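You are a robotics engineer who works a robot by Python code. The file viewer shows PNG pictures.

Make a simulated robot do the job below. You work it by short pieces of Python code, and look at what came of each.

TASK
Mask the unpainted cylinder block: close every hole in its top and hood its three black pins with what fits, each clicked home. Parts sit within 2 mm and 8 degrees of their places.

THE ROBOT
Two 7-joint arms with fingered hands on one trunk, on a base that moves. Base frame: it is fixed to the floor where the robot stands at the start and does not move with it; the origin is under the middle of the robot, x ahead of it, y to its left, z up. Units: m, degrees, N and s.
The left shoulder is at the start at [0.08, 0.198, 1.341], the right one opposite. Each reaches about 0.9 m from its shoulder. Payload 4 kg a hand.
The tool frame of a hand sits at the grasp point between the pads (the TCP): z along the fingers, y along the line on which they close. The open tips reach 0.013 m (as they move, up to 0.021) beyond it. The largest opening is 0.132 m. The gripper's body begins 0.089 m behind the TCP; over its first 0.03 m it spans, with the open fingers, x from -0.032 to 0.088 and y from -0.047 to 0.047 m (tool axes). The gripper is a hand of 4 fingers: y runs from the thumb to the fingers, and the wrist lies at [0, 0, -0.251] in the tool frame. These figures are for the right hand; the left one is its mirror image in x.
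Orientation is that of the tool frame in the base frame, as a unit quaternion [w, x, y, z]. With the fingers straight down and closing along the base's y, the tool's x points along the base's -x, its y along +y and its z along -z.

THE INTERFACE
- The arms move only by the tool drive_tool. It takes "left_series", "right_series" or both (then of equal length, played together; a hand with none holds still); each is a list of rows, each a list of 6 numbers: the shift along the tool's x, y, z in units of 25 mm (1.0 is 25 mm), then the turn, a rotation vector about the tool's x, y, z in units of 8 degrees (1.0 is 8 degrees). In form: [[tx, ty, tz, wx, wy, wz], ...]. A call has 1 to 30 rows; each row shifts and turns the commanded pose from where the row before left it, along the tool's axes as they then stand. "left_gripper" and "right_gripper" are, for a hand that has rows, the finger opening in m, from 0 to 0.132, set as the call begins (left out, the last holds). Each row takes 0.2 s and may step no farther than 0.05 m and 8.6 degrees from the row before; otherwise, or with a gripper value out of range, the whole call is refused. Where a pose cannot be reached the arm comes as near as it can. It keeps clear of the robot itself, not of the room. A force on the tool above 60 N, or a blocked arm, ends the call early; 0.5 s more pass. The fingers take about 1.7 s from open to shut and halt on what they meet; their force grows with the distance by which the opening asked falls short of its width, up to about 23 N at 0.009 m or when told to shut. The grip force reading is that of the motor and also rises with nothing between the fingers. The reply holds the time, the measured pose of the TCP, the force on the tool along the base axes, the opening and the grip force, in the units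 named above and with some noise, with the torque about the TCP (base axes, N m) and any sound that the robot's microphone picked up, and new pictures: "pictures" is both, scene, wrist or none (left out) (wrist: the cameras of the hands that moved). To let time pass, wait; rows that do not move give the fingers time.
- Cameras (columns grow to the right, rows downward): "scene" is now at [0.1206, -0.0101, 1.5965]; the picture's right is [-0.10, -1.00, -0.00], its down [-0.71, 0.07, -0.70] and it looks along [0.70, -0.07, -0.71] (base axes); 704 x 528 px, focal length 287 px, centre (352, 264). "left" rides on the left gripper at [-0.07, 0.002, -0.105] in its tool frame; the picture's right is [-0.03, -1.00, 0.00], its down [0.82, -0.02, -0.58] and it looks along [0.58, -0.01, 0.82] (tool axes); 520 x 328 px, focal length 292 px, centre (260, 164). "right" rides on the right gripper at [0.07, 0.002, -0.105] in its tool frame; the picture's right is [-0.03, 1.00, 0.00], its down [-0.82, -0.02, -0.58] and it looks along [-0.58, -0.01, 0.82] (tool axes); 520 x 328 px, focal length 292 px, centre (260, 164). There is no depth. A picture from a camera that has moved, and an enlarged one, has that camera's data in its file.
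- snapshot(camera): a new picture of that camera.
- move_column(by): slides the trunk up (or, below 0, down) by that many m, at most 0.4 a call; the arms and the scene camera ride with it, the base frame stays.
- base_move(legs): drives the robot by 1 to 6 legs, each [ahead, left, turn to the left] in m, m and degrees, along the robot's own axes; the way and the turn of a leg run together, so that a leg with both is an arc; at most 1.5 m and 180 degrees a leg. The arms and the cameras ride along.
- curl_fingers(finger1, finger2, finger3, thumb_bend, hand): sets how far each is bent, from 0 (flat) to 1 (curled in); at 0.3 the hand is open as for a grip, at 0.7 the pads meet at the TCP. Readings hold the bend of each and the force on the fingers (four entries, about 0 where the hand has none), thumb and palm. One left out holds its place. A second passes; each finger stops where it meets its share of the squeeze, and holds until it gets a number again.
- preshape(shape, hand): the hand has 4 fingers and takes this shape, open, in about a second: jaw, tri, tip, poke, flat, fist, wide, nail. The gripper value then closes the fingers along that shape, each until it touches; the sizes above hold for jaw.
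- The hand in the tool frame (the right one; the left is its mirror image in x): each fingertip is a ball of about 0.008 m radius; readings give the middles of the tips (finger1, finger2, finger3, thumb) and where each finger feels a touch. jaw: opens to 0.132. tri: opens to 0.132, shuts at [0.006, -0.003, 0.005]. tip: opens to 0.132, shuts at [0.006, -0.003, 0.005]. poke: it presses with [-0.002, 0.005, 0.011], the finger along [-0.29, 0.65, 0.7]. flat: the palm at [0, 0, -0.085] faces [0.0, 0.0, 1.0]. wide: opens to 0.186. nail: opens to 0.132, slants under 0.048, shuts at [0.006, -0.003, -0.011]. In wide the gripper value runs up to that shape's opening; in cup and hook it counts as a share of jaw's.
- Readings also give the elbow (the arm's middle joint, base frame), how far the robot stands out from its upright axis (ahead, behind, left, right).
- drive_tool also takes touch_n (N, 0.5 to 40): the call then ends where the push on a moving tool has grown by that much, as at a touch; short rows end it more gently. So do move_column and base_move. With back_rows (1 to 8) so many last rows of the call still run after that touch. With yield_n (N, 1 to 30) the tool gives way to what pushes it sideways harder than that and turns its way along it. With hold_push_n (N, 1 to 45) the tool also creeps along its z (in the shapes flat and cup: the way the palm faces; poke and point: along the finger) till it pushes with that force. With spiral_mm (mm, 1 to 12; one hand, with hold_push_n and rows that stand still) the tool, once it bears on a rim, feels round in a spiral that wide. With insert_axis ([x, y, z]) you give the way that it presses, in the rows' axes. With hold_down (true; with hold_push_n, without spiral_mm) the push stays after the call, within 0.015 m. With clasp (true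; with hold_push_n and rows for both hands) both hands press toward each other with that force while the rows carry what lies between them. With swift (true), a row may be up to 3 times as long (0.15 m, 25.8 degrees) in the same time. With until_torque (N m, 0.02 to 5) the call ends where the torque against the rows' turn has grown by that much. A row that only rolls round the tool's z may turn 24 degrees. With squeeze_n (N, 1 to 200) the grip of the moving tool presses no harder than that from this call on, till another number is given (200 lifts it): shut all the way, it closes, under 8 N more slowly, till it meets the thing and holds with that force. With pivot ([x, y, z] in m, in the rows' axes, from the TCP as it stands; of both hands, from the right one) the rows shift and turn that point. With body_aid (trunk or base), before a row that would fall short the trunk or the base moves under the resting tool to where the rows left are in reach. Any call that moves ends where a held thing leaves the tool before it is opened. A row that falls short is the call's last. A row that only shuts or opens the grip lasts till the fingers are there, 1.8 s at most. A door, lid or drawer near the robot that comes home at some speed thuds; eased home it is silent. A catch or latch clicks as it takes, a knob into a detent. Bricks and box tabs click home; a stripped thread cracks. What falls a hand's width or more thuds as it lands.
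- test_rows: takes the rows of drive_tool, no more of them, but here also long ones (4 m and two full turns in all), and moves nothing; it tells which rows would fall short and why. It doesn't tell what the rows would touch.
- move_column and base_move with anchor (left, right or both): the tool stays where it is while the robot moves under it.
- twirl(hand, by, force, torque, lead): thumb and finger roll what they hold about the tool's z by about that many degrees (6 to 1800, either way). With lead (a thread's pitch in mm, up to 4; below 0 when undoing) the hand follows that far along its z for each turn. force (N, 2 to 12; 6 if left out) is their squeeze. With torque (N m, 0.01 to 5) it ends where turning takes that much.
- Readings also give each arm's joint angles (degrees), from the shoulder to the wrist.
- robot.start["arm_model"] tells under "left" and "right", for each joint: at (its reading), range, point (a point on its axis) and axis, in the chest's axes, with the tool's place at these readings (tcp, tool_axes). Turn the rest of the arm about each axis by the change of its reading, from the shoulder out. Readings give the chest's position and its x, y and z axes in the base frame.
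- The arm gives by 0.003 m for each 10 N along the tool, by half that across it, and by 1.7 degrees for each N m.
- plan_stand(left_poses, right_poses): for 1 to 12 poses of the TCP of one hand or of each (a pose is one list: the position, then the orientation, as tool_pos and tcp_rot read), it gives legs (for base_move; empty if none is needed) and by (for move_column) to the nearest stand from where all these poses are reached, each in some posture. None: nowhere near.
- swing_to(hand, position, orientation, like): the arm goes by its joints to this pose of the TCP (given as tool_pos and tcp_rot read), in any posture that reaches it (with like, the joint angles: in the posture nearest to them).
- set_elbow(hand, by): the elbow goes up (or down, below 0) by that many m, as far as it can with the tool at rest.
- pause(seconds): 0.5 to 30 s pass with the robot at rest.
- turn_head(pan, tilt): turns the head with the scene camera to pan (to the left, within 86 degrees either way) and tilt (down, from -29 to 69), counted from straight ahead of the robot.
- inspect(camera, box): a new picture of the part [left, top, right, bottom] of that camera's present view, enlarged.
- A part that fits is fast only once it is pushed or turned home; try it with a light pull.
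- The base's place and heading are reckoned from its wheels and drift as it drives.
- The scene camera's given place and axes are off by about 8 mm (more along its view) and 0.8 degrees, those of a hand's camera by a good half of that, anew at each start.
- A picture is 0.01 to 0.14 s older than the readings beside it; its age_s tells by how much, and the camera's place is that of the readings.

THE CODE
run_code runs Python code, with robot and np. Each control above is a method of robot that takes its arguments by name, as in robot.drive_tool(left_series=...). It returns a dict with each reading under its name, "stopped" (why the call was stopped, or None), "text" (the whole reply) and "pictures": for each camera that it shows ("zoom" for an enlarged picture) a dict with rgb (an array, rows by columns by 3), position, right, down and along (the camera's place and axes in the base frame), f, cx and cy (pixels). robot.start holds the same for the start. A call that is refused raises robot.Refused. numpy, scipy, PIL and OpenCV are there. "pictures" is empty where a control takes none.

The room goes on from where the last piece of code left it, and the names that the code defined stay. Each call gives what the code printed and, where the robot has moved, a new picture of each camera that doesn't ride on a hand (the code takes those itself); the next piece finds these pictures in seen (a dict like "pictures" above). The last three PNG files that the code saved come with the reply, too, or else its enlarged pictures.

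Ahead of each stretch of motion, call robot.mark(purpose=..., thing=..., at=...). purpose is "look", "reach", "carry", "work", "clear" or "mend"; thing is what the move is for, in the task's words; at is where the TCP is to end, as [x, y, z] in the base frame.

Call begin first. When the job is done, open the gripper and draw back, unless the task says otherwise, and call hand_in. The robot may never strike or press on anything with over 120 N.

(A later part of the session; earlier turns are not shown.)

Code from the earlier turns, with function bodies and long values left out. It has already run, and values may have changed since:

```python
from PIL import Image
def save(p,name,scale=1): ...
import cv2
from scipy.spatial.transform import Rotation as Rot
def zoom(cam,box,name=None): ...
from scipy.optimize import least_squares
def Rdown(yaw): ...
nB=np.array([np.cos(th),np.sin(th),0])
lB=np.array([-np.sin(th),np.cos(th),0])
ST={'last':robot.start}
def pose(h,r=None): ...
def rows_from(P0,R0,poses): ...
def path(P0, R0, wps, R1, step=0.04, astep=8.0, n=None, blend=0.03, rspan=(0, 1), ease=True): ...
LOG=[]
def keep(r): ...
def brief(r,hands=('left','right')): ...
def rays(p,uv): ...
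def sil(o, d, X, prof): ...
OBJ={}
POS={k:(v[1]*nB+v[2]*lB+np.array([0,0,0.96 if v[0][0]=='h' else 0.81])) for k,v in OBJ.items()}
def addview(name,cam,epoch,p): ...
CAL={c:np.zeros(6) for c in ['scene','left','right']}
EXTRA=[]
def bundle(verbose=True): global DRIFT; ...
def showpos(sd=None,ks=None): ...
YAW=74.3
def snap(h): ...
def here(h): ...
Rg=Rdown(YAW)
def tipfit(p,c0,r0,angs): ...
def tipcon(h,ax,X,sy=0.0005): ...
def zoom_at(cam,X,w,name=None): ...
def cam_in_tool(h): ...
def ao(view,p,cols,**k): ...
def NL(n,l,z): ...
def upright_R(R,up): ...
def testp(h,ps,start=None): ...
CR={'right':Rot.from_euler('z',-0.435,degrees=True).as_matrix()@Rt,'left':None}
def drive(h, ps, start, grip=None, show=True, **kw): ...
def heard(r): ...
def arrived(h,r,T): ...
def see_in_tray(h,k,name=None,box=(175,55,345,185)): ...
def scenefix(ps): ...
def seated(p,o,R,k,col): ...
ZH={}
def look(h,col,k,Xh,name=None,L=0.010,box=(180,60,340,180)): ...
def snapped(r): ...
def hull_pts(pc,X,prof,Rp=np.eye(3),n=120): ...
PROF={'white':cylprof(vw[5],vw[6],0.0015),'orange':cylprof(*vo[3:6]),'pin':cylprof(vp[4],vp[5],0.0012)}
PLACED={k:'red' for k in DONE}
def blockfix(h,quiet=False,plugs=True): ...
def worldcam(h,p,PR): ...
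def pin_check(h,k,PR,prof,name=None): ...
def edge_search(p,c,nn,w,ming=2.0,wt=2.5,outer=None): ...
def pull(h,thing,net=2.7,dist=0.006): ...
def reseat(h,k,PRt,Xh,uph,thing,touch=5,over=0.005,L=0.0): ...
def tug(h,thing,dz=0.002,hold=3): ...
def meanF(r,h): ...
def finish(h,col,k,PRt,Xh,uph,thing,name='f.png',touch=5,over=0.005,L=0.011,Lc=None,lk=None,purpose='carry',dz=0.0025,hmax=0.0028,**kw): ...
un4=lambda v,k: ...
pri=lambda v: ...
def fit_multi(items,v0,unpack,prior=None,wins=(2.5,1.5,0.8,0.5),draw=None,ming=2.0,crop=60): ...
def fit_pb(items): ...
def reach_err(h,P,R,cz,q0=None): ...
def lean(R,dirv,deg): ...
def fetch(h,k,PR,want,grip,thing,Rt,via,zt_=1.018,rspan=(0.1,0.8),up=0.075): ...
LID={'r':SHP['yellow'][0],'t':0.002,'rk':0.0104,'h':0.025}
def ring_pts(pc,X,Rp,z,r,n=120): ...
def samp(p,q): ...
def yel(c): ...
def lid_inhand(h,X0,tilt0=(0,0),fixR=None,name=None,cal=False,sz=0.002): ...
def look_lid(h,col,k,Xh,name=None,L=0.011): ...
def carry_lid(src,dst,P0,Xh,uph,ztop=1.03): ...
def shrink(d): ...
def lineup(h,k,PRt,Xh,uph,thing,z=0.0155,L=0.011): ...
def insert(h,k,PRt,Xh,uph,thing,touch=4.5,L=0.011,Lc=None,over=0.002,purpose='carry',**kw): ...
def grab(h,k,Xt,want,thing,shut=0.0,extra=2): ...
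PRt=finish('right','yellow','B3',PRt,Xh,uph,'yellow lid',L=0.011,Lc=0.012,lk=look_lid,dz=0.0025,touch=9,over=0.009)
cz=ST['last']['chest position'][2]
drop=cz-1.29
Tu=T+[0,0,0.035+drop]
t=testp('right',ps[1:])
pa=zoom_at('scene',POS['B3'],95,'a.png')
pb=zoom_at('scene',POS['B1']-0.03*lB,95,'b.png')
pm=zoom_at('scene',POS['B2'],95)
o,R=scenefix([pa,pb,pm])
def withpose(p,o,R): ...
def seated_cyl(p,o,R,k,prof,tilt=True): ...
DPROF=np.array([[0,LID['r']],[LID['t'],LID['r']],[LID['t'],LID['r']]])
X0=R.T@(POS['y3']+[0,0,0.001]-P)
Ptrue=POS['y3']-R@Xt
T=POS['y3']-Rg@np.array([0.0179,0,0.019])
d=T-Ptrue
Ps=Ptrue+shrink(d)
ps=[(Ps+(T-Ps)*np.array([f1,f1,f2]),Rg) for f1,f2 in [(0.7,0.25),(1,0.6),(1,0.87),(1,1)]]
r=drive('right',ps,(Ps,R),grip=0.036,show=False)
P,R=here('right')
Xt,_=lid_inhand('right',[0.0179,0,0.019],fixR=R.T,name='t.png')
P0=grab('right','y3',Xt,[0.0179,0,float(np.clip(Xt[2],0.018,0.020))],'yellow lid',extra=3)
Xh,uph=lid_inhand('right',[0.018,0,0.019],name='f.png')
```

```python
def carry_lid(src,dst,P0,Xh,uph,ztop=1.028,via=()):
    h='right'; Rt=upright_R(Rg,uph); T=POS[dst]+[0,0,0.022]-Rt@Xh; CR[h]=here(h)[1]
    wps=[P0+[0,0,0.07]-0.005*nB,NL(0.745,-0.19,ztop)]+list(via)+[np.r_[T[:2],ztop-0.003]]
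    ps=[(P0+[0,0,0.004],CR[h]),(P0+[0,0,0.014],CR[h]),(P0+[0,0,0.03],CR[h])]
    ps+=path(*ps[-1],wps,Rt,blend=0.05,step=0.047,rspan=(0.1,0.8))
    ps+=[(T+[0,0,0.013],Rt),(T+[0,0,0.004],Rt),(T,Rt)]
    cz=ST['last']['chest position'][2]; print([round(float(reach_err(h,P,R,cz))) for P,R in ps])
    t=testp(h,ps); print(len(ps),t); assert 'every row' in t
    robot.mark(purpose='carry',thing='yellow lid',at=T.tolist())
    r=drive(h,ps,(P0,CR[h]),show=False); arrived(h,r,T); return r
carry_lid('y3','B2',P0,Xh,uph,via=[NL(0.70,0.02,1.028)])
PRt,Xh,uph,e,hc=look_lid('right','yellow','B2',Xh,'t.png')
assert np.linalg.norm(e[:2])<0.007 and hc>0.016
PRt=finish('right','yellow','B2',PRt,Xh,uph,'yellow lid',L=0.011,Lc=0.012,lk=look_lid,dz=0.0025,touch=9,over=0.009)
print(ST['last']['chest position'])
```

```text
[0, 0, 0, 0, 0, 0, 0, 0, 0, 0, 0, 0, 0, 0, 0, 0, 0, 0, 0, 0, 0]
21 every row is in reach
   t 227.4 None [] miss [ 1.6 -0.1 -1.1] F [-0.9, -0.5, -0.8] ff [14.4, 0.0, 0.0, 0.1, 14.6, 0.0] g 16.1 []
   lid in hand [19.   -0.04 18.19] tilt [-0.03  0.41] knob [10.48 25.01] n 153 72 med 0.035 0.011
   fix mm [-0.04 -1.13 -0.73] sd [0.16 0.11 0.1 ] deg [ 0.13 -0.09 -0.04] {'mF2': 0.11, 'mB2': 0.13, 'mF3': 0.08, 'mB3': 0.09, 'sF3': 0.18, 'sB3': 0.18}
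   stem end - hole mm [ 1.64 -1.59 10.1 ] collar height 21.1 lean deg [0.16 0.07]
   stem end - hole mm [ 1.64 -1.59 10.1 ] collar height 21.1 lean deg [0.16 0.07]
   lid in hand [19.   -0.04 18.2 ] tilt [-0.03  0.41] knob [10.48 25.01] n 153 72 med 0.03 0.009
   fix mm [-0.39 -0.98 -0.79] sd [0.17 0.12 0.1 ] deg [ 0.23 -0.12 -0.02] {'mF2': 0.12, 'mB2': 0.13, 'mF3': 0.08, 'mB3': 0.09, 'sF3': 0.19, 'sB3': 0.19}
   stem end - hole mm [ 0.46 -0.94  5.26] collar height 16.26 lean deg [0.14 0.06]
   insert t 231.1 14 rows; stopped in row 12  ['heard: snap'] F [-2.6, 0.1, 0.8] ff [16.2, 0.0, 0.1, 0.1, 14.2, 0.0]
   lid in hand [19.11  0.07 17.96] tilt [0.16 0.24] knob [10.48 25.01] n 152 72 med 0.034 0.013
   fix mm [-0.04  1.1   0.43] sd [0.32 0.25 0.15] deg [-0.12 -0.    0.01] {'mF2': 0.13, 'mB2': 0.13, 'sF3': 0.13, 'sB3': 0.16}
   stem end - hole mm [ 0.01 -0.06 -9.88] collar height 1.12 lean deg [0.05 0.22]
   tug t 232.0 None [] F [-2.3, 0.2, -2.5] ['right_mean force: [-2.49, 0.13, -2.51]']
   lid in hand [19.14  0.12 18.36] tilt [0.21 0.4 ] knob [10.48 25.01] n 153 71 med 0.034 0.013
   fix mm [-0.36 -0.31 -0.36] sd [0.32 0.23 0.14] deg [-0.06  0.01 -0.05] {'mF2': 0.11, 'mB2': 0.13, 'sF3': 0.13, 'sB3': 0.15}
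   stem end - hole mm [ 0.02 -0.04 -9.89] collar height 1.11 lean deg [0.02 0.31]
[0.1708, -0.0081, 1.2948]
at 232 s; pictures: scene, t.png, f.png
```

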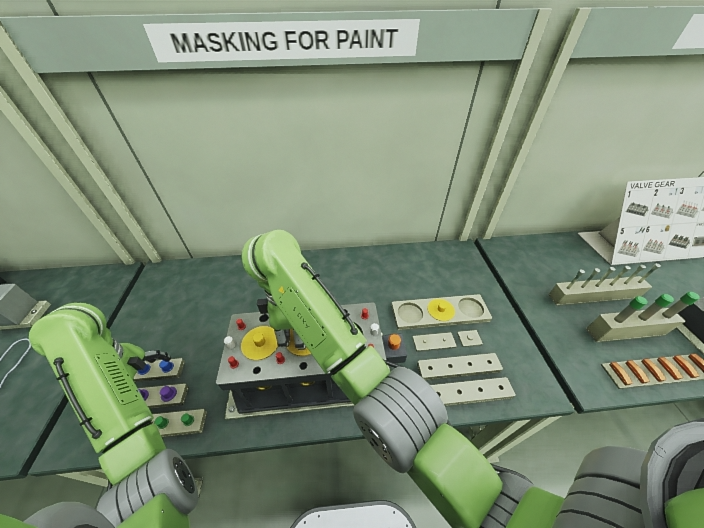

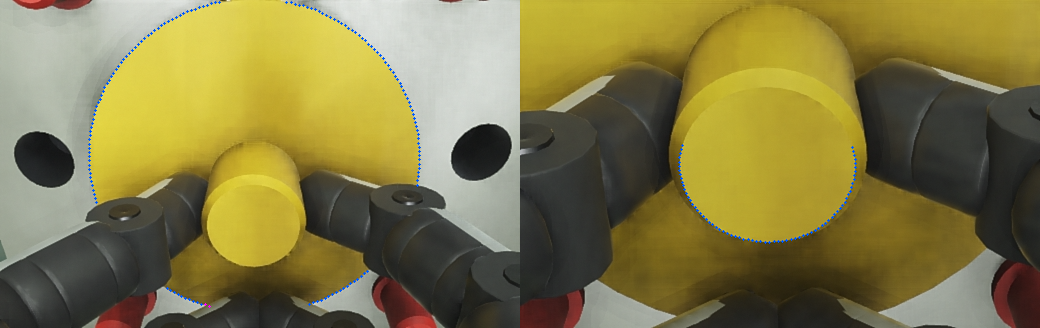

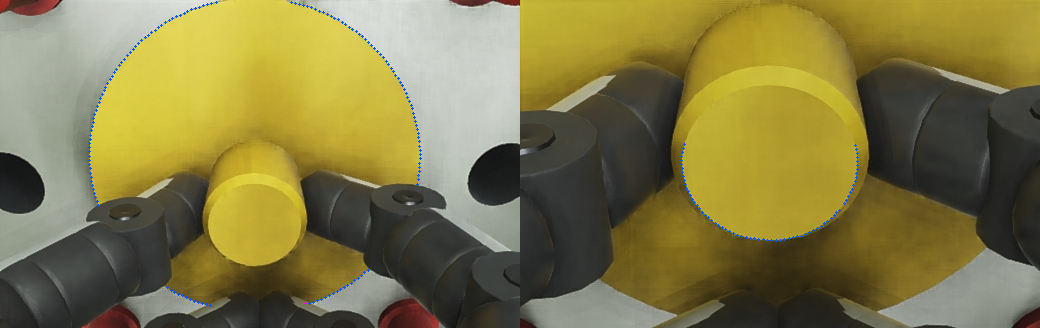

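```python
P0=PRt[0]; CR['right']=PRt[1]; T=POS['y2']-Rg@np.array([0.0179,0,0.019]); Tu=T+[0,0,0.036]
ps=[(P0,CR['right']),(P0+[0,0,0.012],CR['right']),(P0+[0,0,0.03],CR['right'])]
ps+=path(*ps[-1],[np.r_[P0[:2],1.022],NL(0.70,0.0,1.02),NL(0.75,-0.16,1.0),Tu],Rg,blend=0.05,step=0.047,rspan=(0.1,0.8))
t=testp('right',ps[1:]); print(len(ps),t); assert 'every row' in t
robot.mark(purpose='reach',thing='yellow lid',at=T.tolist())
r=drive('right',ps,(P0,CR['right']),grip=0.029,show=False); arrived('right',r,Tu)
P,R=here('right'); Xt,_=lid_inhand('right',R.T@(POS['y2']+[0,0,0.001]-P),fixR=R.T)
Ptrue=POS['y2']-R@Xt; CR['right']=R; Ps=Ptrue+shrink(T-Ptrue)
ps=[(Ps+(T-Ps)*np.array([f1,f1,f2]),Rg) for f1,f2 in [(0.7,0.2),(1,0.55),(1,0.85),(1,1)]]
r=drive('right',ps,(Ps,R),grip=0.036,show=False); arrived('right',r,T)
P,R=here('right'); Xt,_=lid_inhand('right',[0.0179,0,0.019],fixR=R.T,name='t.png')
P0=grab('right','y2',Xt,[0.0179,0,float(np.clip(Xt[2],0.018,0.020))],'yellow lid',extra=3); TILT={}
Xh,uph=lid_inhand('right',[0.018,0,0.019],name='f.png')
assert abs(Xh[0]-0.018)<0.003 and uph[2]<-0.995
T=POS['B1']-Rg@Xh; cz=ST['last']['chest position'][2]
print(cz,[round(float(reach_err('right',np.r_[T[:2],z],Rg,cz))) for z in [1.0,1.01,1.02,1.025]])
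```

```text
16 every row is in reach
   t 236.5 None [] miss [-1.2  1.   1.6] F [1.2, -0.7, 0.1] ff [0.0, 0.1, 0.1, 0.1, 0.1, 0.0] g 0.0 []
   lid in hand [18.25 -0.74 56.05] tilt [-0. -0.] knob [10.48 25.01] n 163 72 med 0.026 0.012
   t 238.4 None [] miss [ 0.7 -0.8  1.8] F [-0.3, -0.7, -0.5] ff [0.0, 0.0, 0.0, 0.0, 0.1, 0.0] g 0.1 []
   lid in hand [17.47  0.36 19.95] tilt [0. 0.] knob [10.48 25.01] n 191 72 med 0.031 0.01
   grip t 240.1 None ff [5.2, 0.0, 0.0, 0.1, 6.2, 0.1] F [1.9, -0.6, 0.1] []
   lid in hand [17.81  1.25 19.73] tilt [-0.21 -0.13] knob [10.48 25.01] n 167 72 med 0.031 0.016
1.2948 [0, 0, 5, 8]
at 240 s; pictures: scene, t.png, f.png
```

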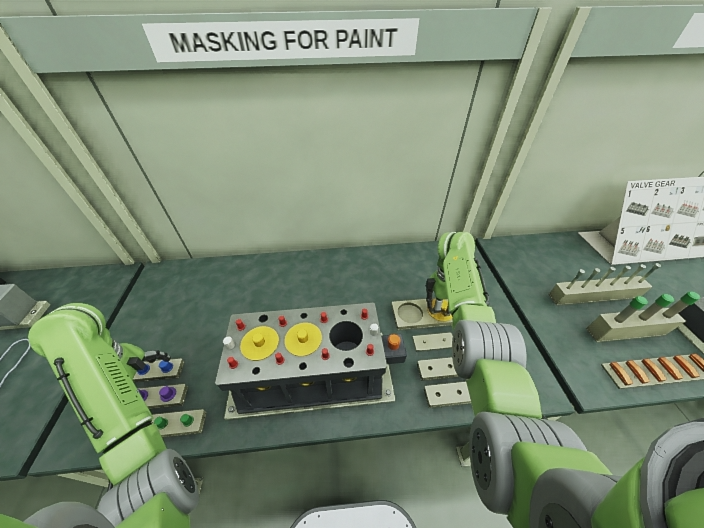

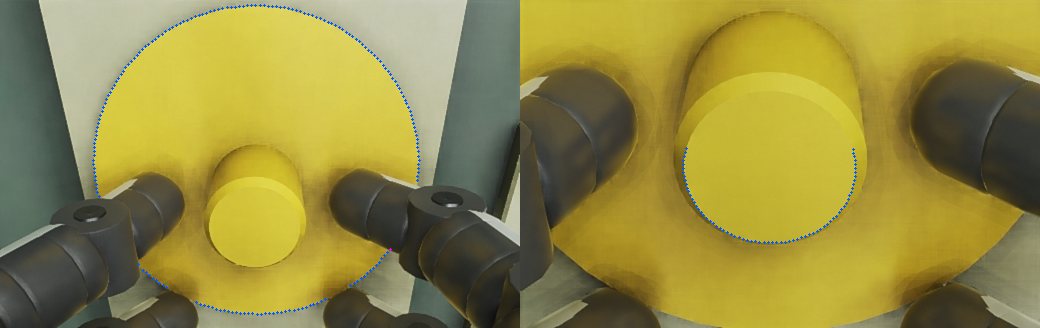

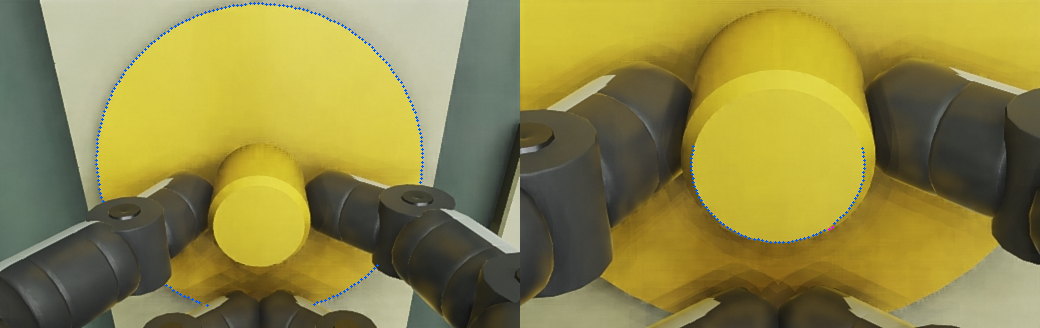

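```python
robot.mark(purpose='carry',thing='yellow lid',at=(P0+[0,0,0.10]).tolist())
r=keep(robot.move_column(by=0.10)); brief(r,['right']); print(r['chest position'])
P0,R=here('right'); P0=(P0+pose('right')[0])/2; CR['right']=R
Xh,uph=lid_inhand('right',Xh); Rt=upright_R(Rg,uph); T=POS['B1']+[0,0,0.022]-Rt@Xh
ps=path(P0,R,[NL(0.735,-0.18,1.03),np.r_[T[:2],1.027]],Rt,blend=0.05,step=0.045,rspan=(0.1,0.8))+[(T+[0,0,z],Rt) for z in [0.014,0.004,0]]
t=testp('right',ps); print(len(ps),t); assert 'every row' in t
robot.mark(purpose='carry',thing='yellow lid',at=T.tolist())
r=drive('right',ps,(P0,R),show=False); arrived('right',r,T)
PRt,Xh,uph,e,hc=look_lid('right','yellow','B1',Xh,'t.png')
assert np.linalg.norm(e[:2])<0.007 and hc>0.016
PRt=finish('right','yellow','B1',PRt,Xh,uph,'yellow lid',L=0.011,Lc=0.012,lk=look_lid,dz=0.0025,touch=9,over=0.009)
```

```text
t 241.9 stopped: None
  > right_touch: [[0.018, 0.0125, 0.0053], -, -, [0.0181, -0.0115, 0.0051]]
  right [ 0.684  -0.492   0.9186] yaw 74.4 z [ 0.004 -0.009 -1.   ] F [0.8, 0.6, -0.5] T [0.03, 0.0, -0.01] w 0.0123 g 15.9
     tips [[0.018, 0.0172, 0.0046], [-0.0179, 0.0044, 0.0048], [-0.0178, -0.005, 0.004], [0.0185, -0.0166, 0.0051]] ff [15.0, 0.0, 0.0, 0.0, 14.9, 0.0]
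[0.1711, -0.0099, 1.3918]
   lid in hand [17.6   1.62 19.37] tilt [-0.2  -0.13] knob [10.48 25.01] n 161 72 med 0.04 0.01
13 every row is in reach
   t 244.7 None [] miss [1.  0.3 0.7] F [0.0, -0.4, -1.1] ff [14.3, 0.0, 0.1, 0.0, 14.3, 0.0] g 15.9 []
   lid in hand [17.35  1.55 19.55] tilt [-0.2  -0.01] knob [10.48 25.01] n 166 70 med 0.041 0.018
   fix mm [ 0.26 -0.18  0.18] sd [0.12 0.08 0.08] deg [ 0.04 -0.12 -0.03] {'mF1': 0.13, 'mB1': 0.12, 'mF2': 0.1, 'mB2': 0.11, 'mB3': 0.11, 'sF2': 0.16, 'sB2': 0.17}
   stem end - hole mm [ 1.88  0.48 11.74] collar height 22.74 lean deg [-0.37  0.04]
   stem end - hole mm [ 1.88  0.48 11.74] collar height 22.74 lean deg [-0.37  0.04]
   insert t 248.1 16 rows; stopped in row 14  ['heard: snap'] F [0.9, -0.8, 0.4] ff [15.0, 0.0, 0.0, 0.0, 15.8, 0.0]
   lid in hand [17.26  1.62 19.21] tilt [-0.83  0.05] knob [10.48 25.01] n 165 69 med 0.026 0.017
   fix mm [-0.55  0.64  0.58] sd [0.31 0.25 0.15] deg [-0.12  0.04 -0.01] {'mF1': 0.11, 'mB1': 0.12, 'sF2': 0.15, 'sB2': 0.14}
   stem end - hole mm [ 0.04 -0.04 -9.91] collar height 1.09 lean deg [0.05 0.29]
   tug t 248.9 None [] F [2.8, 1.4, -2.4] ['right_mean force: [2.76, 1.14, -1.99]']
   lid in hand [17.1   1.14 19.59] tilt [-0.36  0.61] knob [10.48 25.01] n 165 72 med 0.024 0.017
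   fix mm [-0.66  0.3  -0.13] sd [0.31 0.23 0.14] deg [-0.08 -0.01  0.06] {'mF1': 0.11, 'mB1': 0.12, 'sF2': 0.14, 'sB2': 0.15}
   stem end - hole mm [ 0.04 -0.04 -9.91] collar height 1.09 lean deg [0.08 0.33]
at 249 s; pictures: scene, t.png, f.png
```

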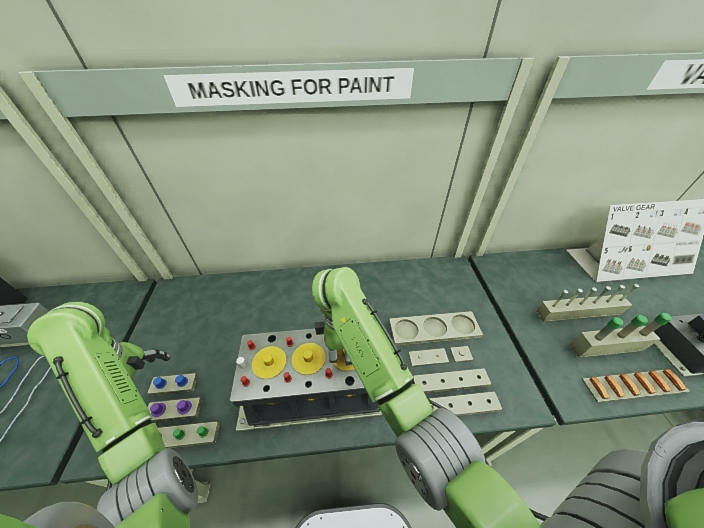

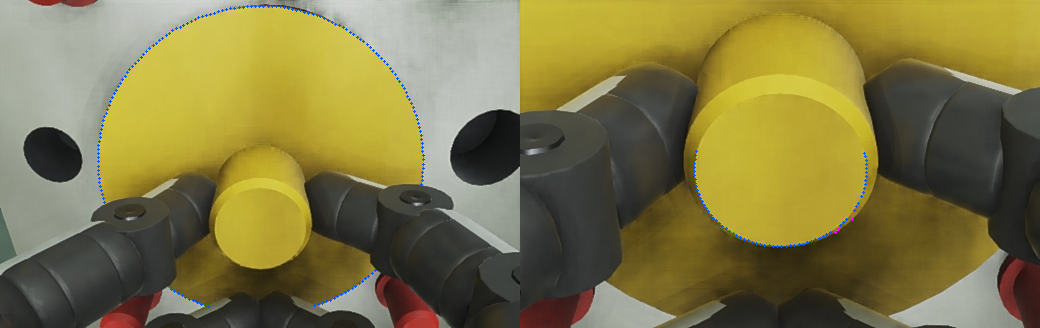

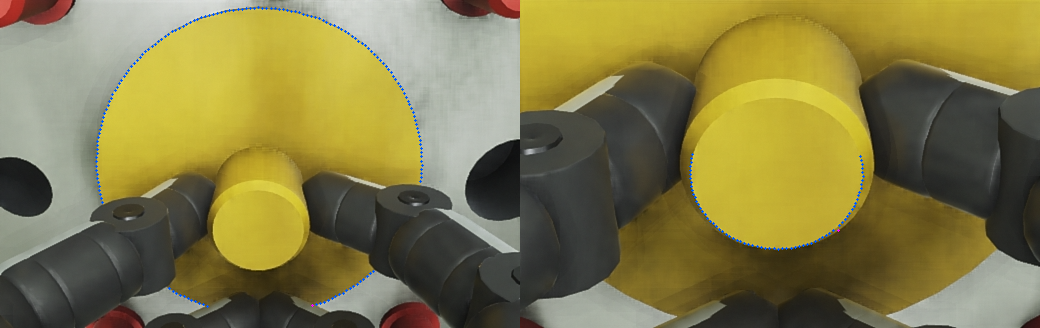

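```python
P0=PRt[0]; CR['right']=PRt[1]; T=POS['sF4']+[0,0,0.0013]-Rg@np.array([0.0179,0,0.0165]); Tu=T+[0,0,0.033]
ps=[(P0,CR['right']),(P0+[0,0,0.012],CR['right']),(P0+[0,0,0.03],CR['right'])]
ps+=path(*ps[-1],[np.r_[P0[:2],1.022],np.r_[(Tu-0.03*lB)[:2],1.018],Tu],Rg,blend=0.04,step=0.045,rspan=(0.1,0.8))
t=testp('right',ps[1:]); print(len(ps),t); assert 'every row' in t
robot.mark(purpose='mend',thing='red plug',at=T.tolist())
r=drive('right',ps,(P0,CR['right']),grip=0.029,show=False); arrived('right',r,Tu)
PRt=blockfix('right'); P,R=PRt; print((R.T@(POS['sF4']-P)*1000).round(1)); save(snap('right'),'R.png',2)
```

```text
11 every row is in reach
   t 253.1 None [] miss [ 0.4 -0.5 -2. ] F [0.2, 0.4, 0.1] ff [0.0, 0.1, 0.1, 0.0, 0.1, 0.0] g 0.0 []
   fix mm [-0.56 -0.09  1.17] sd [0.45 0.47 0.38] deg [-0.03  0.01 -0.04] {'mB3': 0.03, 'sB4': 0.13}
[17.1 -0.  49.9]
at 253 s; pictures: scene, R.png
```

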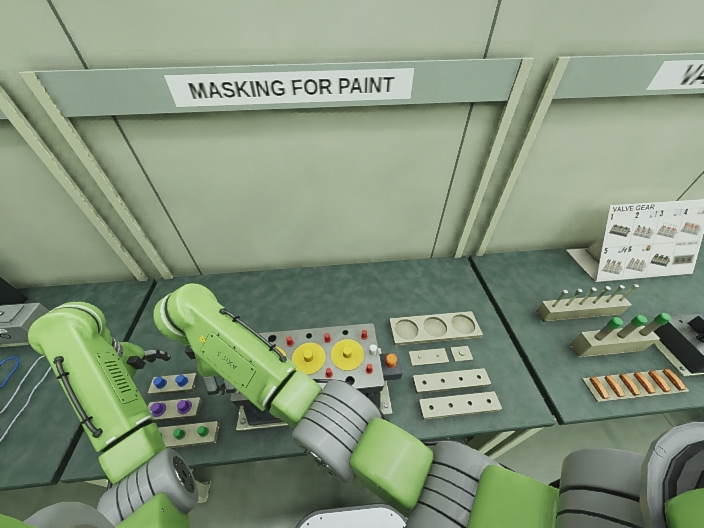

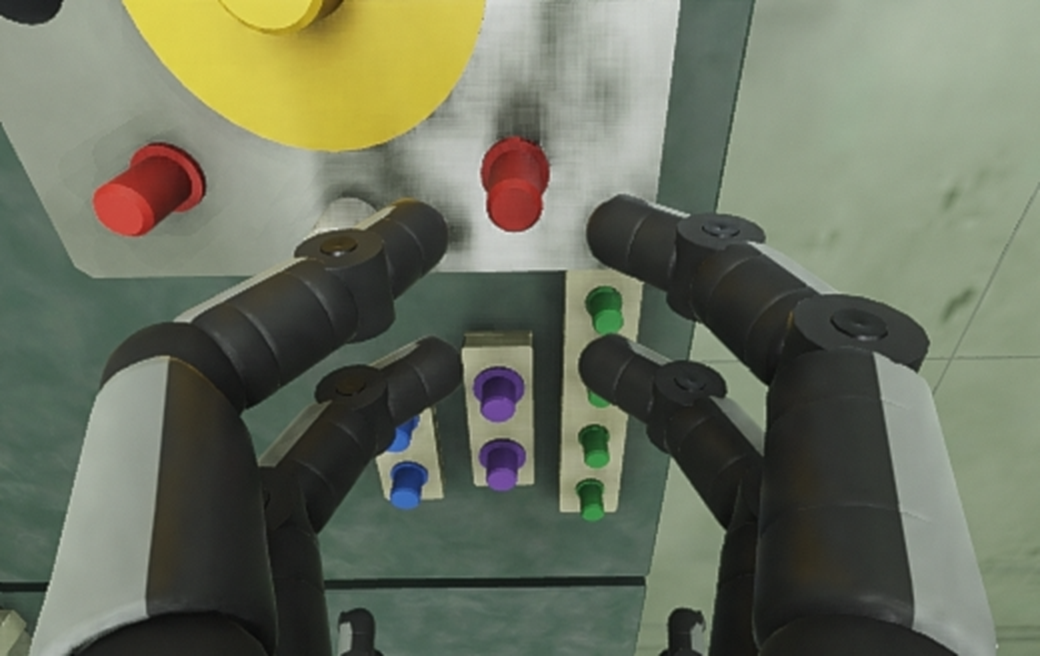

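```python
CR['right']=R; Ps=P+shrink(T-P)
ps=[(Ps+(T-Ps)*np.array([f1,f1,f2]),Rg) for f1,f2 in [(0.7,0.2),(1,0.55),(1,0.85),(1,1)]]
r=drive('right',ps,(Ps,R),grip=0.023,show=False); arrived('right',r,T)
OBJ['loose']=['red']; POS['loose']=POS['sF4']+[0,0,0.0013]
Xt=see_in_tray('right','loose','t.png')
P,R=here('right'); Rc=CR['right']; d=R@(Xt-[0.0179,0,Xt[2]]); d=d-shrink(d)
r=drive('right',[(P+d,Rc)]*5,(P,Rc),grip=0.0,show=False); print(r['right_finger forces'],heard(r))
ZH['right']=Xt[2]-0.0007
r=drive('right',[(P+[0,0,z],Rc) for z in [0.002,0.005,0.008]],(P,Rc),show=False); print(r['right_finger forces'],heard(r),r['right_ft_force'])
PRt,Xh,uph,e,hc=look('right','red','sF4',[0.018,0,0.016],'t.png',L=0.011)
r=reseat('right','sF4',PRt,Xh,uph,'red plug',touch=5,over=0.005,L=0.011)
PRt,Xh,uph,e,hc=look('right','red','sF4',Xh,'f.png',L=0.011)
assert snapped(r)
f0=max(0,r['right_ft_force'][2]) if not r['stopped'] else 0
r=tug('right','red plug',0.0025+0.0009*f0,hold=2); PRt,Xh,uph,e,hc=look('right','red','sF4',Xh,'f.png',L=0.011)
```

```text
t 254.4 None [] miss [0.6 0.2 0.4] F [0.3, -0.1, -0.4] ff [0.1, 0.0, 0.1, 0.0, 0.0, 0.0] g 0.0 []
   in tray [16.83  1.17 16.72] expected [18.26  0.46 16.94] med 0.053 inl 0.96
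[15.4, 0.0, 0.1, 0.1, 14.8, 0.0] []
[15.3, 0.0, 0.1, 0.0, 14.8, 0.0] [] [0.4, 0.1, 0.9]
   in hand [17.91  1.11 15.98] tilt [1.33 0.5 ] med 0.037 inl 0.9
   fix mm [ 0.36 -0.2  -0.29] sd [0.58 0.42 0.54] deg [-0.01  0.02 -0.01] {'sB4': 0.11}
   stem end - hole mm [ 0.73  1.19 -2.05] collar height 8.95 lean deg [-0.91  1.05]
   reseat t 259.1 11 rows; stopped in row 8 ( ['heard: snap'] F [1.5, -2.3, -0.1]
   in hand [18.02  1.11 16.  ] tilt [1.43 0.47] med 0.023 inl 1.0
   fix mm [ 1.1  -0.35 -0.37] sd [0.56 0.42 0.53] deg [-0.02  0.01 -0.01] {'sB4': 0.11}
   stem end - hole mm [  0.62  -0.1  -11.29] collar height -0.29 lean deg [-0.29 -0.01]
   tug t 259.9 None [] F [2.6, -1.6, -6.1] ['right_mean force: [2.03, -2.11, -6.1]']
   in hand [18.12  0.98 16.  ] tilt [ 1.01 -0.03] med 0.026 inl 0.92
   fix mm [-0.14  0.15 -0.55] sd [0.55 0.42 0.52] deg [-0.01  0.03  0.  ] {'sB4': 0.11}
   stem end - hole mm [  0.56  -0.11 -10.94] collar height 0.06 lean deg [-0.07 -0.74]
at 260 s; pictures: scene, t.png, f.png
```

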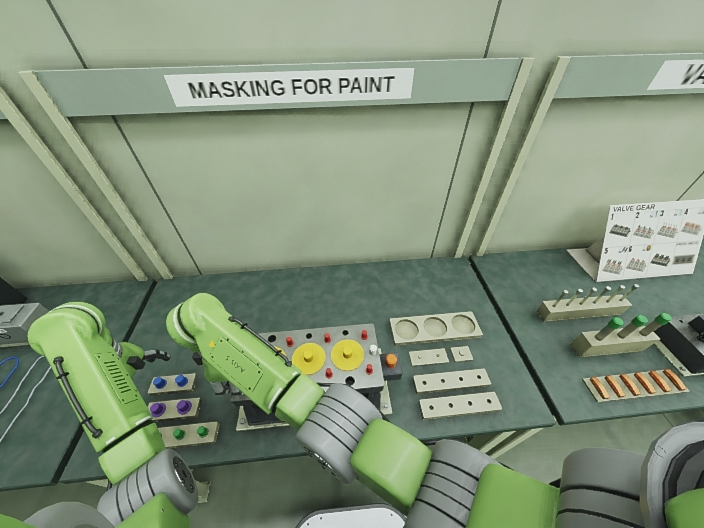

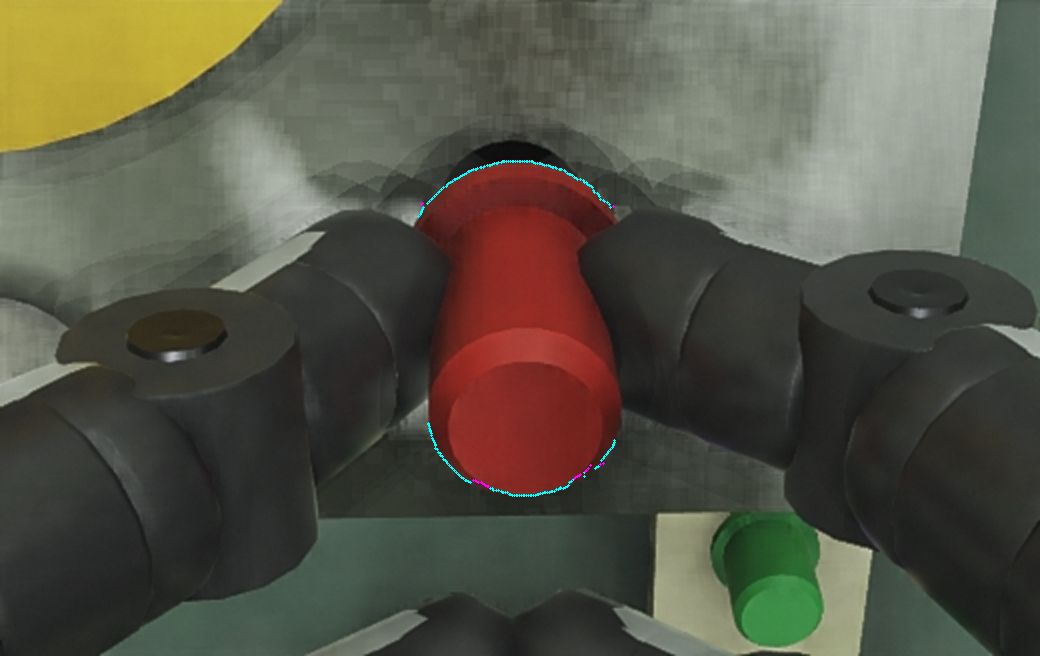

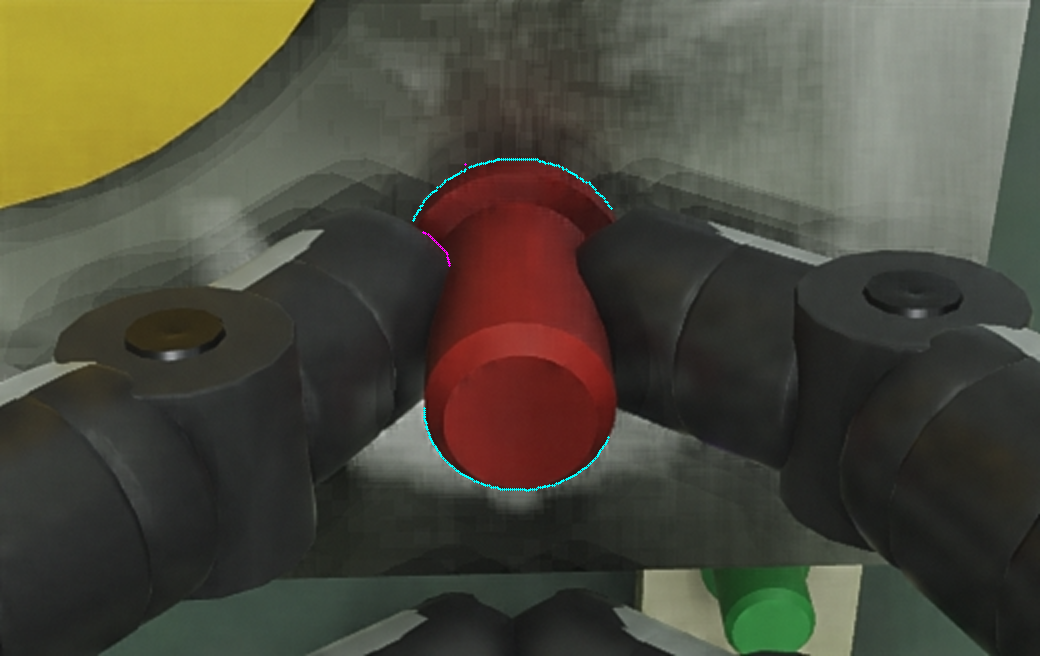

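```python
PLACED['sF4']='red'
RgL=Rdown(YAW+90); PINL=np.array([-0.018,0,0.0205]); cz=ST['last']['chest position'][2]; print(cz)
q0L=[0,-10,60,60,115,150,20]
for k in ['g1','g4','b1','b2']:
    print(k,[round(float(reach_err('left',POS[k]-RgL@PINL+[0,0,z],RgL,cz-0.01,q0L)),1) for z in [0,0.1,0.2]],end='; ')
for k in ['mB1','mF1','mB2','mF2','mB3','mF3']:
    print(k,[round(float(reach_err('left',POS[k]-RgL@PINL+[0,0,z],RgL,cz-0.01,q0L)),1) for z in [0,0.047]],end='; ')
print()
PR_,RR_=PRt; PL_,RL_=here('left'); park=NL(0.60,-0.36,1.0)
pr=[(PR_,RR_),(PR_+[0,0,0.012],RR_),(PR_+[0,0,0.032],RR_)]
pr+=path(*pr[-1],[np.r_[PR_[:2],1.022],NL(0.61,-0.15,1.018),park],Rg,blend=0.04,step=0.047)
TL=POS['g1']-RgL@PINL+[0,0,0.036]
pl=[(PL_,RL_)]*4+path(PL_,RL_,[TL+[0,0,0.05]+0.02*lB,TL],RgL,n=len(pr)-4,blend=0.04,rspan=(0,0.95))
rl,rr=rows_from(PL_,RL_,pl),rows_from(PR_,RR_,pr); print(len(rl),np.abs(np.array(rl)).max(0))
print(robot.test_rows(left_series=rl,right_series=rr)['text'])
```

```text
1.3908
g1 [0.0, 0.0, 0.0]; g4 [0.0, 0.0, 0.0]; b1 [0.0, 0.0, 0.0]; b2 [0.0, 0.0, 0.0]; mB1 [0.0, 0.0]; mF1 [0.0, 0.0]; mB2 [0.0, 0.0]; mF2 [0.0, 0.0]; mB3 [0.0, 0.0]; mF3 [0.0, 0.0]; 
19 [2.48151067e-01 2.79223637e-01 4.26771033e-01 4.05643469e-04
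 1.25740733e-03 8.70588740e-01]
every row is in reach
left fingertips at the last pose, as now bent (base frame): [[0.605, 0.171, 0.85], [0.639, 0.161, 0.85], [0.679, 0.304, 0.85], [0.645, 0.314, 0.85]]
right fingertips at the last pose, as now bent (base frame): [[0.456, -0.528, 0.999], [0.471, -0.495, 1.0], [0.482, -0.498, 1.0], [0.477, -0.535, 0.999]]
at 260 s; pictures: scene
```

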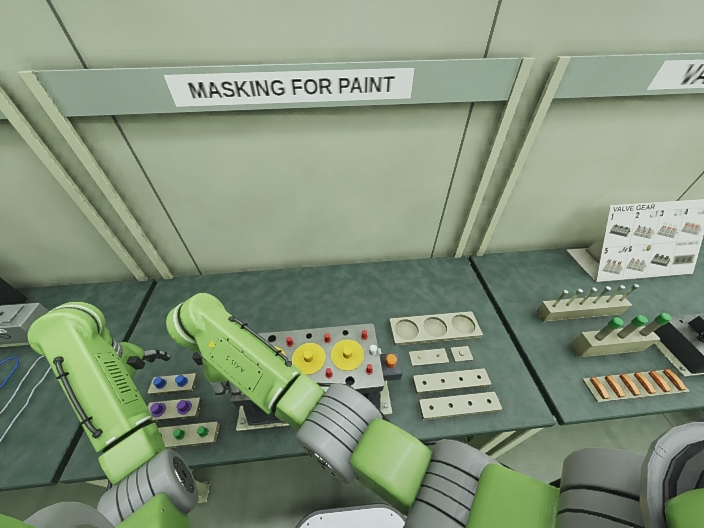

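```python
robot.mark(purpose='reach',thing='green plug',at=TL.tolist())
keep(robot.preshape(shape='tri',hand='left'))
L2=snap('left'); L2z=[zoom('left',b) for b in ([130,0,330,126],[230,0,430,126],[130,80,330,206])]
r=keep(robot.drive_tool(left_series=rl,right_series=rr,left_gripper=0.036,right_gripper=0.024)); brief(r); CR['left']=RgL
L3=snap('left'); save(L3,'L.png',2); L3z=zoom('left',[150,70,370,215],'t.png')
```

```text
t 268.6 stopped: None
  > left joints allow a turn about the tool's z of: [190.0, -160.0]
  > right joints allow a turn about the tool's z of: [270.0, -90.0]
  left [0.643  0.2368 0.855 ] yaw 164.3 z [-0.002  0.    -1.   ] F [-0.5, 0.2, -0.7] T [0.0, 0.0, -0.02] w 0.0355 g 0.1
     tips [[-0.0189, 0.0255, 0.0056], [0.0176, 0.0262, 0.0057], [0.0175, -0.0262, 0.0046], [-0.0182, -0.0261, 0.0042]] ff [0.1, 0.0, 0.0, 0.0, 0.0, 0.0]
  right [ 0.4715 -0.5139  1.002 ] yaw 74.2 z [-0.001  0.004 -1.   ] F [0.5, 0.7, 0.6] T [-0.04, -0.06, 0.02] w 0.0257 g 0.0
     tips [[0.0178, 0.0197, 0.005], [-0.018, 0.0196, 0.0054], [-0.0178, -0.0197, 0.0038], [0.0192, -0.0197, 0.0051]] ff [0.0, 0.0, 0.0, 0.1, 0.1, 0.1]
at 269 s; pictures: scene, L.png, t.png
```

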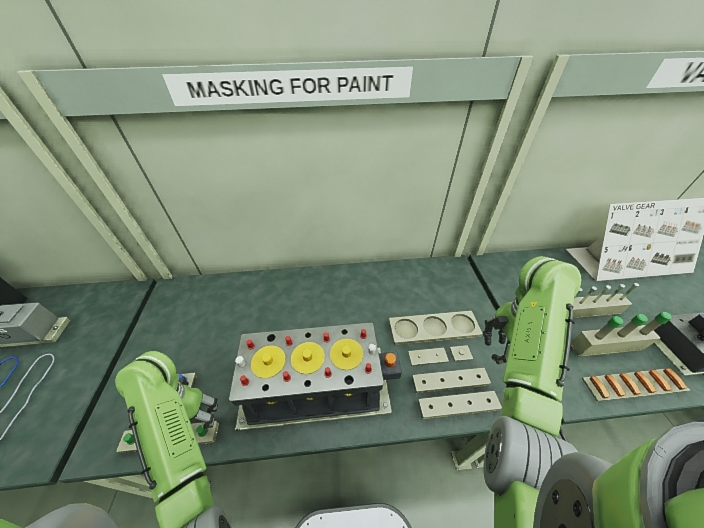

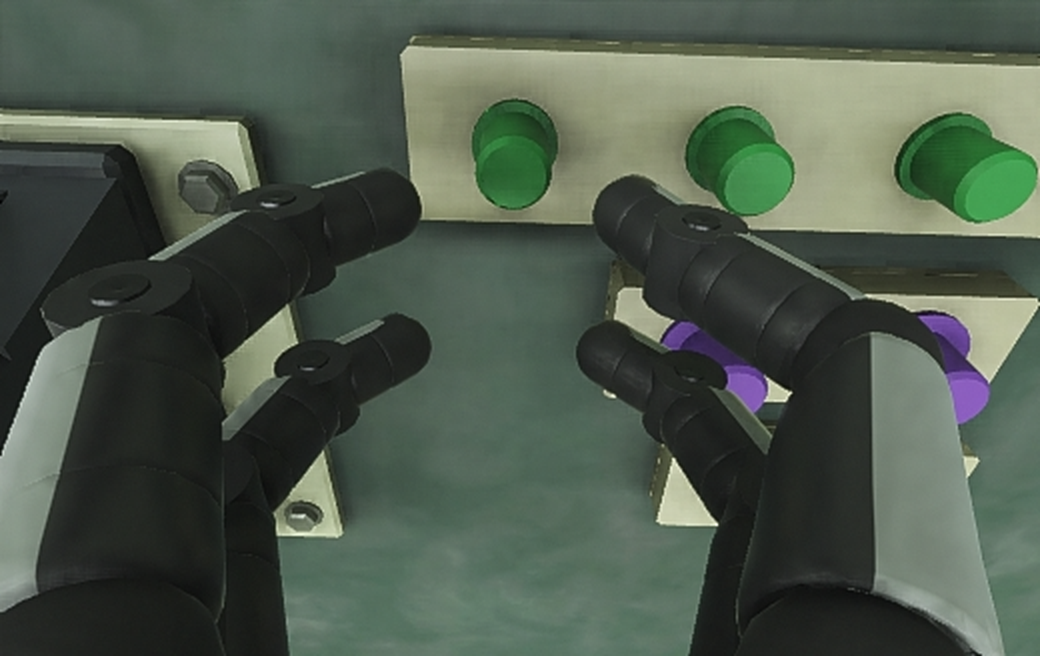

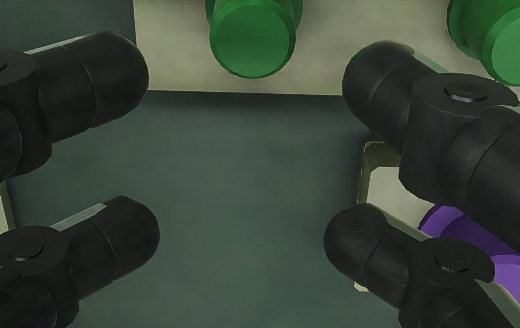

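```python
TFL={}; im=np.asarray(L3z['rgb']).astype(np.uint8).copy()
for k,c0,r0,angs in [('f1',(106,73),42,np.arange(-20,100,5)),('th',(385,83),42,np.arange(85,195,5)),('f2',(123,232),36,np.arange(-45,100,6)),('f3',(360,240),36,np.arange(115,225,5))]:
    ax,half,pts,c,r_=tipfit(L3z,c0,r0,angs); TFL[k]=(ax,half)
    o,Rc=cam_in_tool('left'); d=Rc@ax; X=o+d*(0.005-o[2])/d[2]; print(k,c.round(1),round(r_,1),(X*1000).round(1),'radius',round(np.sin(half)*np.linalg.norm(X-o)*1000,2))
    for q in pts: cv2.circle(im,(int(q[0]),int(q[1])),1,(0,255,0),-1)
Image.fromarray(im).resize((1040,656)).save('t.png')
def hsvmask_info(p,pts): print([np.asarray(p['rgb'])[int(v),int(u)].tolist() for u,v in pts])
L3a=zoom('left',[220,30,400,143]); L3b=zoom('left',[380,40,520,128])
addview('L3','left',1,L3); ao('L3',L3a,['green']); ao('L3',L3b,['green'])
addview('L2','left',1,L2)
for p in L2z: ao('L2',p,['green','blue','purple'])
pa=zoom_at('scene',POS['B3'],95,'a.png'); pb=zoom_at('scene',POS['B1']-0.03*lB,95,'b.png'); pm=zoom_at('scene',POS['B2'],95)
o,R=scenefix([pa,pb,pm])
for k in ['sB4','sF4','sB3','sF3']: seated(pa,o,R,k,'red')
for k in ['sB2','sF2','sB1','sF1']: seated(pb,o,R,k,'red')
seated_cyl(pa,o,R,'pL',PROF['white']); seated_cyl(pb,o,R,'pR',PROF['white']); seated_cyl(pb,o,R,'pB',PROF['orange']); seated_cyl(pa,o,R,'B3',DPROF); seated_cyl(pm,o,R,'B2',DPROF); seated_cyl(pb,o,R,'B1',DPROF)
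```

```text
f1 [117.7  65.7] 30.3 [-22.7  23.4   5. ] radius 5.36
th [386.3  85.9] 44.5 [-20.5 -25.1   5. ] radius 8.01
f2 [121.2 234.9] 38.1 [15.3 26.2  5. ] radius 8.03
f3 [358.9 241.5] 35.3 [ 15.3 -24.3   5. ] radius 7.49
L3 ['g2', 'g1']
L3 []
L2 ['g2', 'p1']
L2 ['b1']
L2 ['g1']
scene fix [-0.6  0.3  0. ] [-0.01  0.01 -0.02] ['mB1', 'mB2', 'mB3', 'mF1', 'mF2', 'mF3']
   sB4 red height mm 0.24 tilt [-0.1 -0.6] med 0.06
   sF4 red height mm 0.14 tilt [-0.1 -0.3] med 0.06
   sB3 red height mm 0.07 tilt [ 0.1 -0.3] med 0.07
   sF3 red height mm 0.14 tilt [ 0.  -0.2] med 0.06
   sB2 red height mm 0.14 tilt [-0.2 -0.2] med 0.05
   sF2 red height mm 0.11 tilt [-0.2 -0.1] med 0.05
   sB1 red height mm 0.21 tilt [-0.2 -0.5] med 0.07
   sF1 red height mm 0.21 tilt [-0.  -0.2] med 0.06
   pL height mm 0.94 tilt [ 0. -1.] med 0.05 150
   pR height mm 0.69 tilt [-0.2 -0.5] med 0.03 155
   pB height mm 0.26 tilt [0.8 0.6] med 0.03 157
   B3 height mm 1.78 tilt [-0.  1.] med 0.05 157
   B2 height mm 1.84 tilt [0.3 1. ] med 0.04 159
   B1 height mm 1.88 tilt [0.5 1. ] med 0.04 160
at 269 s; pictures: t.png, a.png, b.png
```

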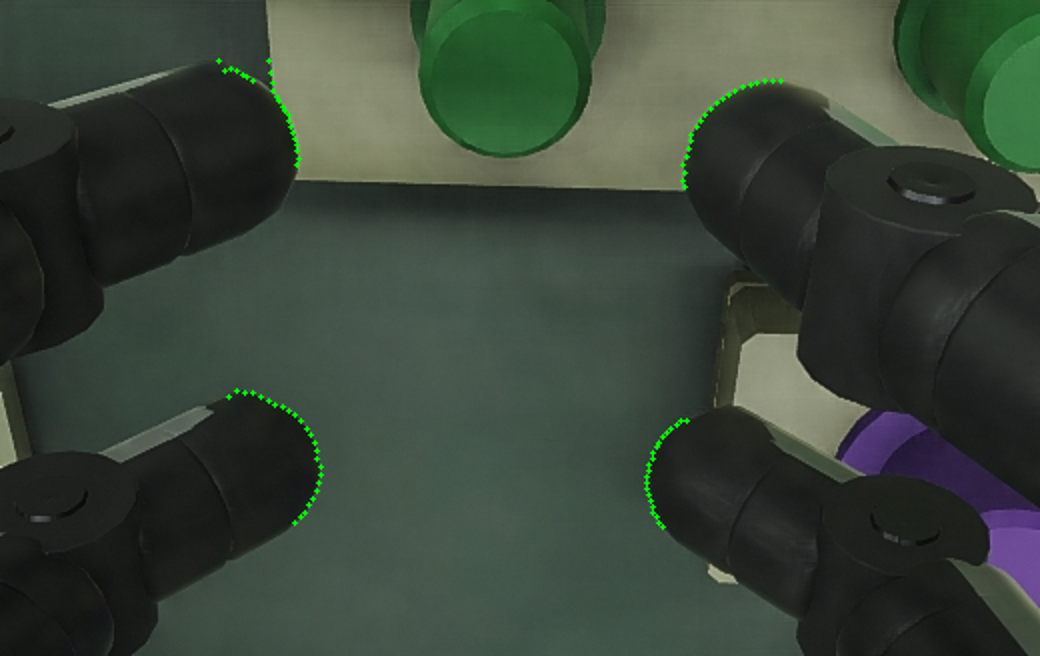

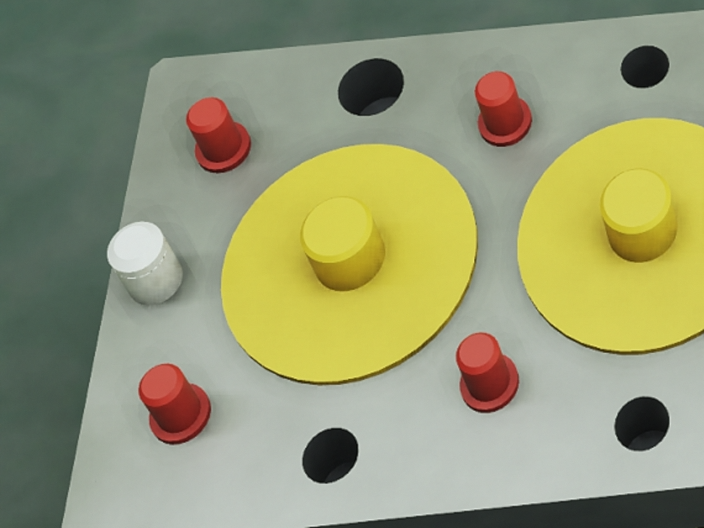

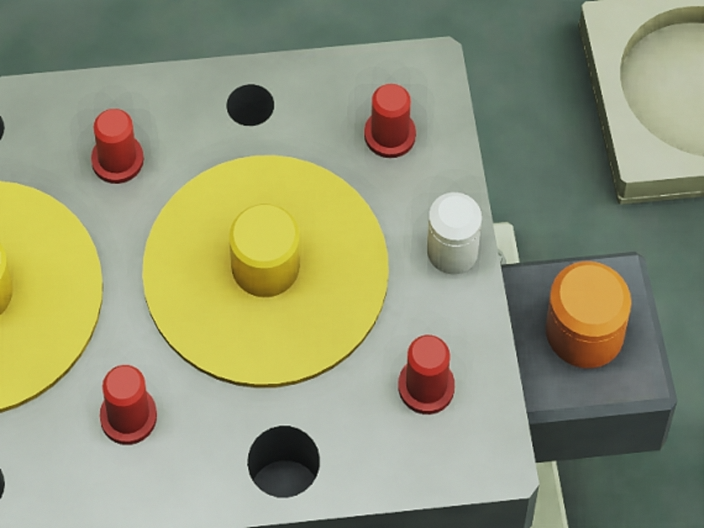

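```python
tipcon('left',TFL['th'][0],[-0.018,-0.0261,0.0048]); tipcon('left',TFL['f2'][0],[0.018,0.026,0.005]); tipcon('left',TFL['f3'][0],[0.018,-0.0261,0.005],0.001)
oldPOS={k:v.copy() for k,v in POS.items()}; oldCAL={k:v.copy() for k,v in CAL.items()}
for c in ['green','blue']: EXTRA.append(([('sh','red'),('sh',c)],lambda a,b:(a[2:4]-b[2:4])/0.0004))
sd=bundle(); showpos(sd,['g1','g2','g3','g4','b1','b2','mB1','mF3']); print((POS['B2']-oldPOS['B2'])*1000)
dB=np.mean([POS[k]-oldPOS[k] for k in ['B1','B2','B3']],0)
for k in ['pL','pR','pB']: POS[k]=POS[k]+dB
LB=(175,40,345,170)
Xt=see_in_tray('left','g1','t.png',box=(175,25,345,140))
```

```text
cost 469.9 iters 2
scene [  2.8  -5.6 -10.7] [-0.04 -0.98 -0.32] sd [0.9 1.  0.6] [0.06 0.06 0.04]
left [ 3.   2.8 -3. ] [ 0.17 -0.05 -0.34] sd [0.4 0.4 0.6] [0.13 0.11 0.1 ]
right [ 0.5 -0.8 -6.5] [ 0.34  0.22 -0.33] sd [0.3 0.2 0.5] [0.05 0.05 0.04]
drift [-0.0004  0.0001  0.0008]
{'blue': (0.8008, 0.5), 'green': (0.8009, 0.5), 'h': (0.9611, 0.5), 'purple': (0.8009, 0.5), 'red': (0.8, 0.5), 'yellow': (0.8002, 2.1)}
{'blue': [14.98, 11.8, 25.79, 2.16, 1.51], 'green': [11.99, 9.41, 25.61, 2.16, 1.61], 'hb': [39.82], 'hl': [11.78], 'hm': [8.78], 'hs': [6.31], 'purple': [18.52, 11.83, 25.43, 2.1, 1.3], 'red': [9.4, 6.83, 26.15, 2.37, 1.81], 'yellow': [42.88, 11.8, 25.0, 1.94, 1.3]}
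vn {'R0': ([0.1, 0.0, -0.3], [-0.05, 0.02, -0.03]), 'R1': ([0.4, -0.4, 0.0], [0.05, 0.01, 0.03]), 'R4': ([-0.4, -0.2, 0.0], [0.02, -0.02, -0.01]), 'R2': ([0.6, 0.9, 0.5], [-0.03, 0.05, -0.0]), 'R5': ([-0.5, -0.2, -0.4], [0.01, -0.04, 0.01]), 'R8': ([-0.4, 0.7, 0.0], [-0.04, -0.02, 0.0]), 'L3': ([-0.7, -1.1, 0.2], [0.06, -0.05, -0.04]), 'L2': ([0.2, 0.4, -0.2], [-0.04, 0.03, 0.0])}
g1 [0.6269 0.2425 0.8009] n 0.5337 l 0.4087 [0.3 0.3]
g2 [0.6432 0.3004 0.8009] n 0.5330 l 0.4689 [0.3 0.3]
g3 [0.6596 0.3583 0.8009] n 0.5325 l 0.5290 [0.4 0.4]
g4 [0.6759 0.4162 0.8009] n 0.5319 l 0.5891 [0.4 0.4]
b1 [0.7934 0.2977 0.8008] n 0.6780 l 0.5084 [0.3 0.3]
b2 [0.8102 0.3576 0.8008] n 0.6773 l 0.5706 [0.4 0.4]
mB1 [ 0.6792 -0.1835  0.9611] n 0.7034 l 0.0145 [0.3 0.3]
mF3 [0.6065 0.0449 0.9611] n 0.5695 l 0.2133 [0.3 0.3]
[ 0.55950533 -0.50673063  2.83075544]
   in tray [-17.78  -0.92  54.36] expected [-1.848e+01 -3.000e-02  5.586e+01] med 0.031 inl 1.0
at 269 s; pictures: t.png
```

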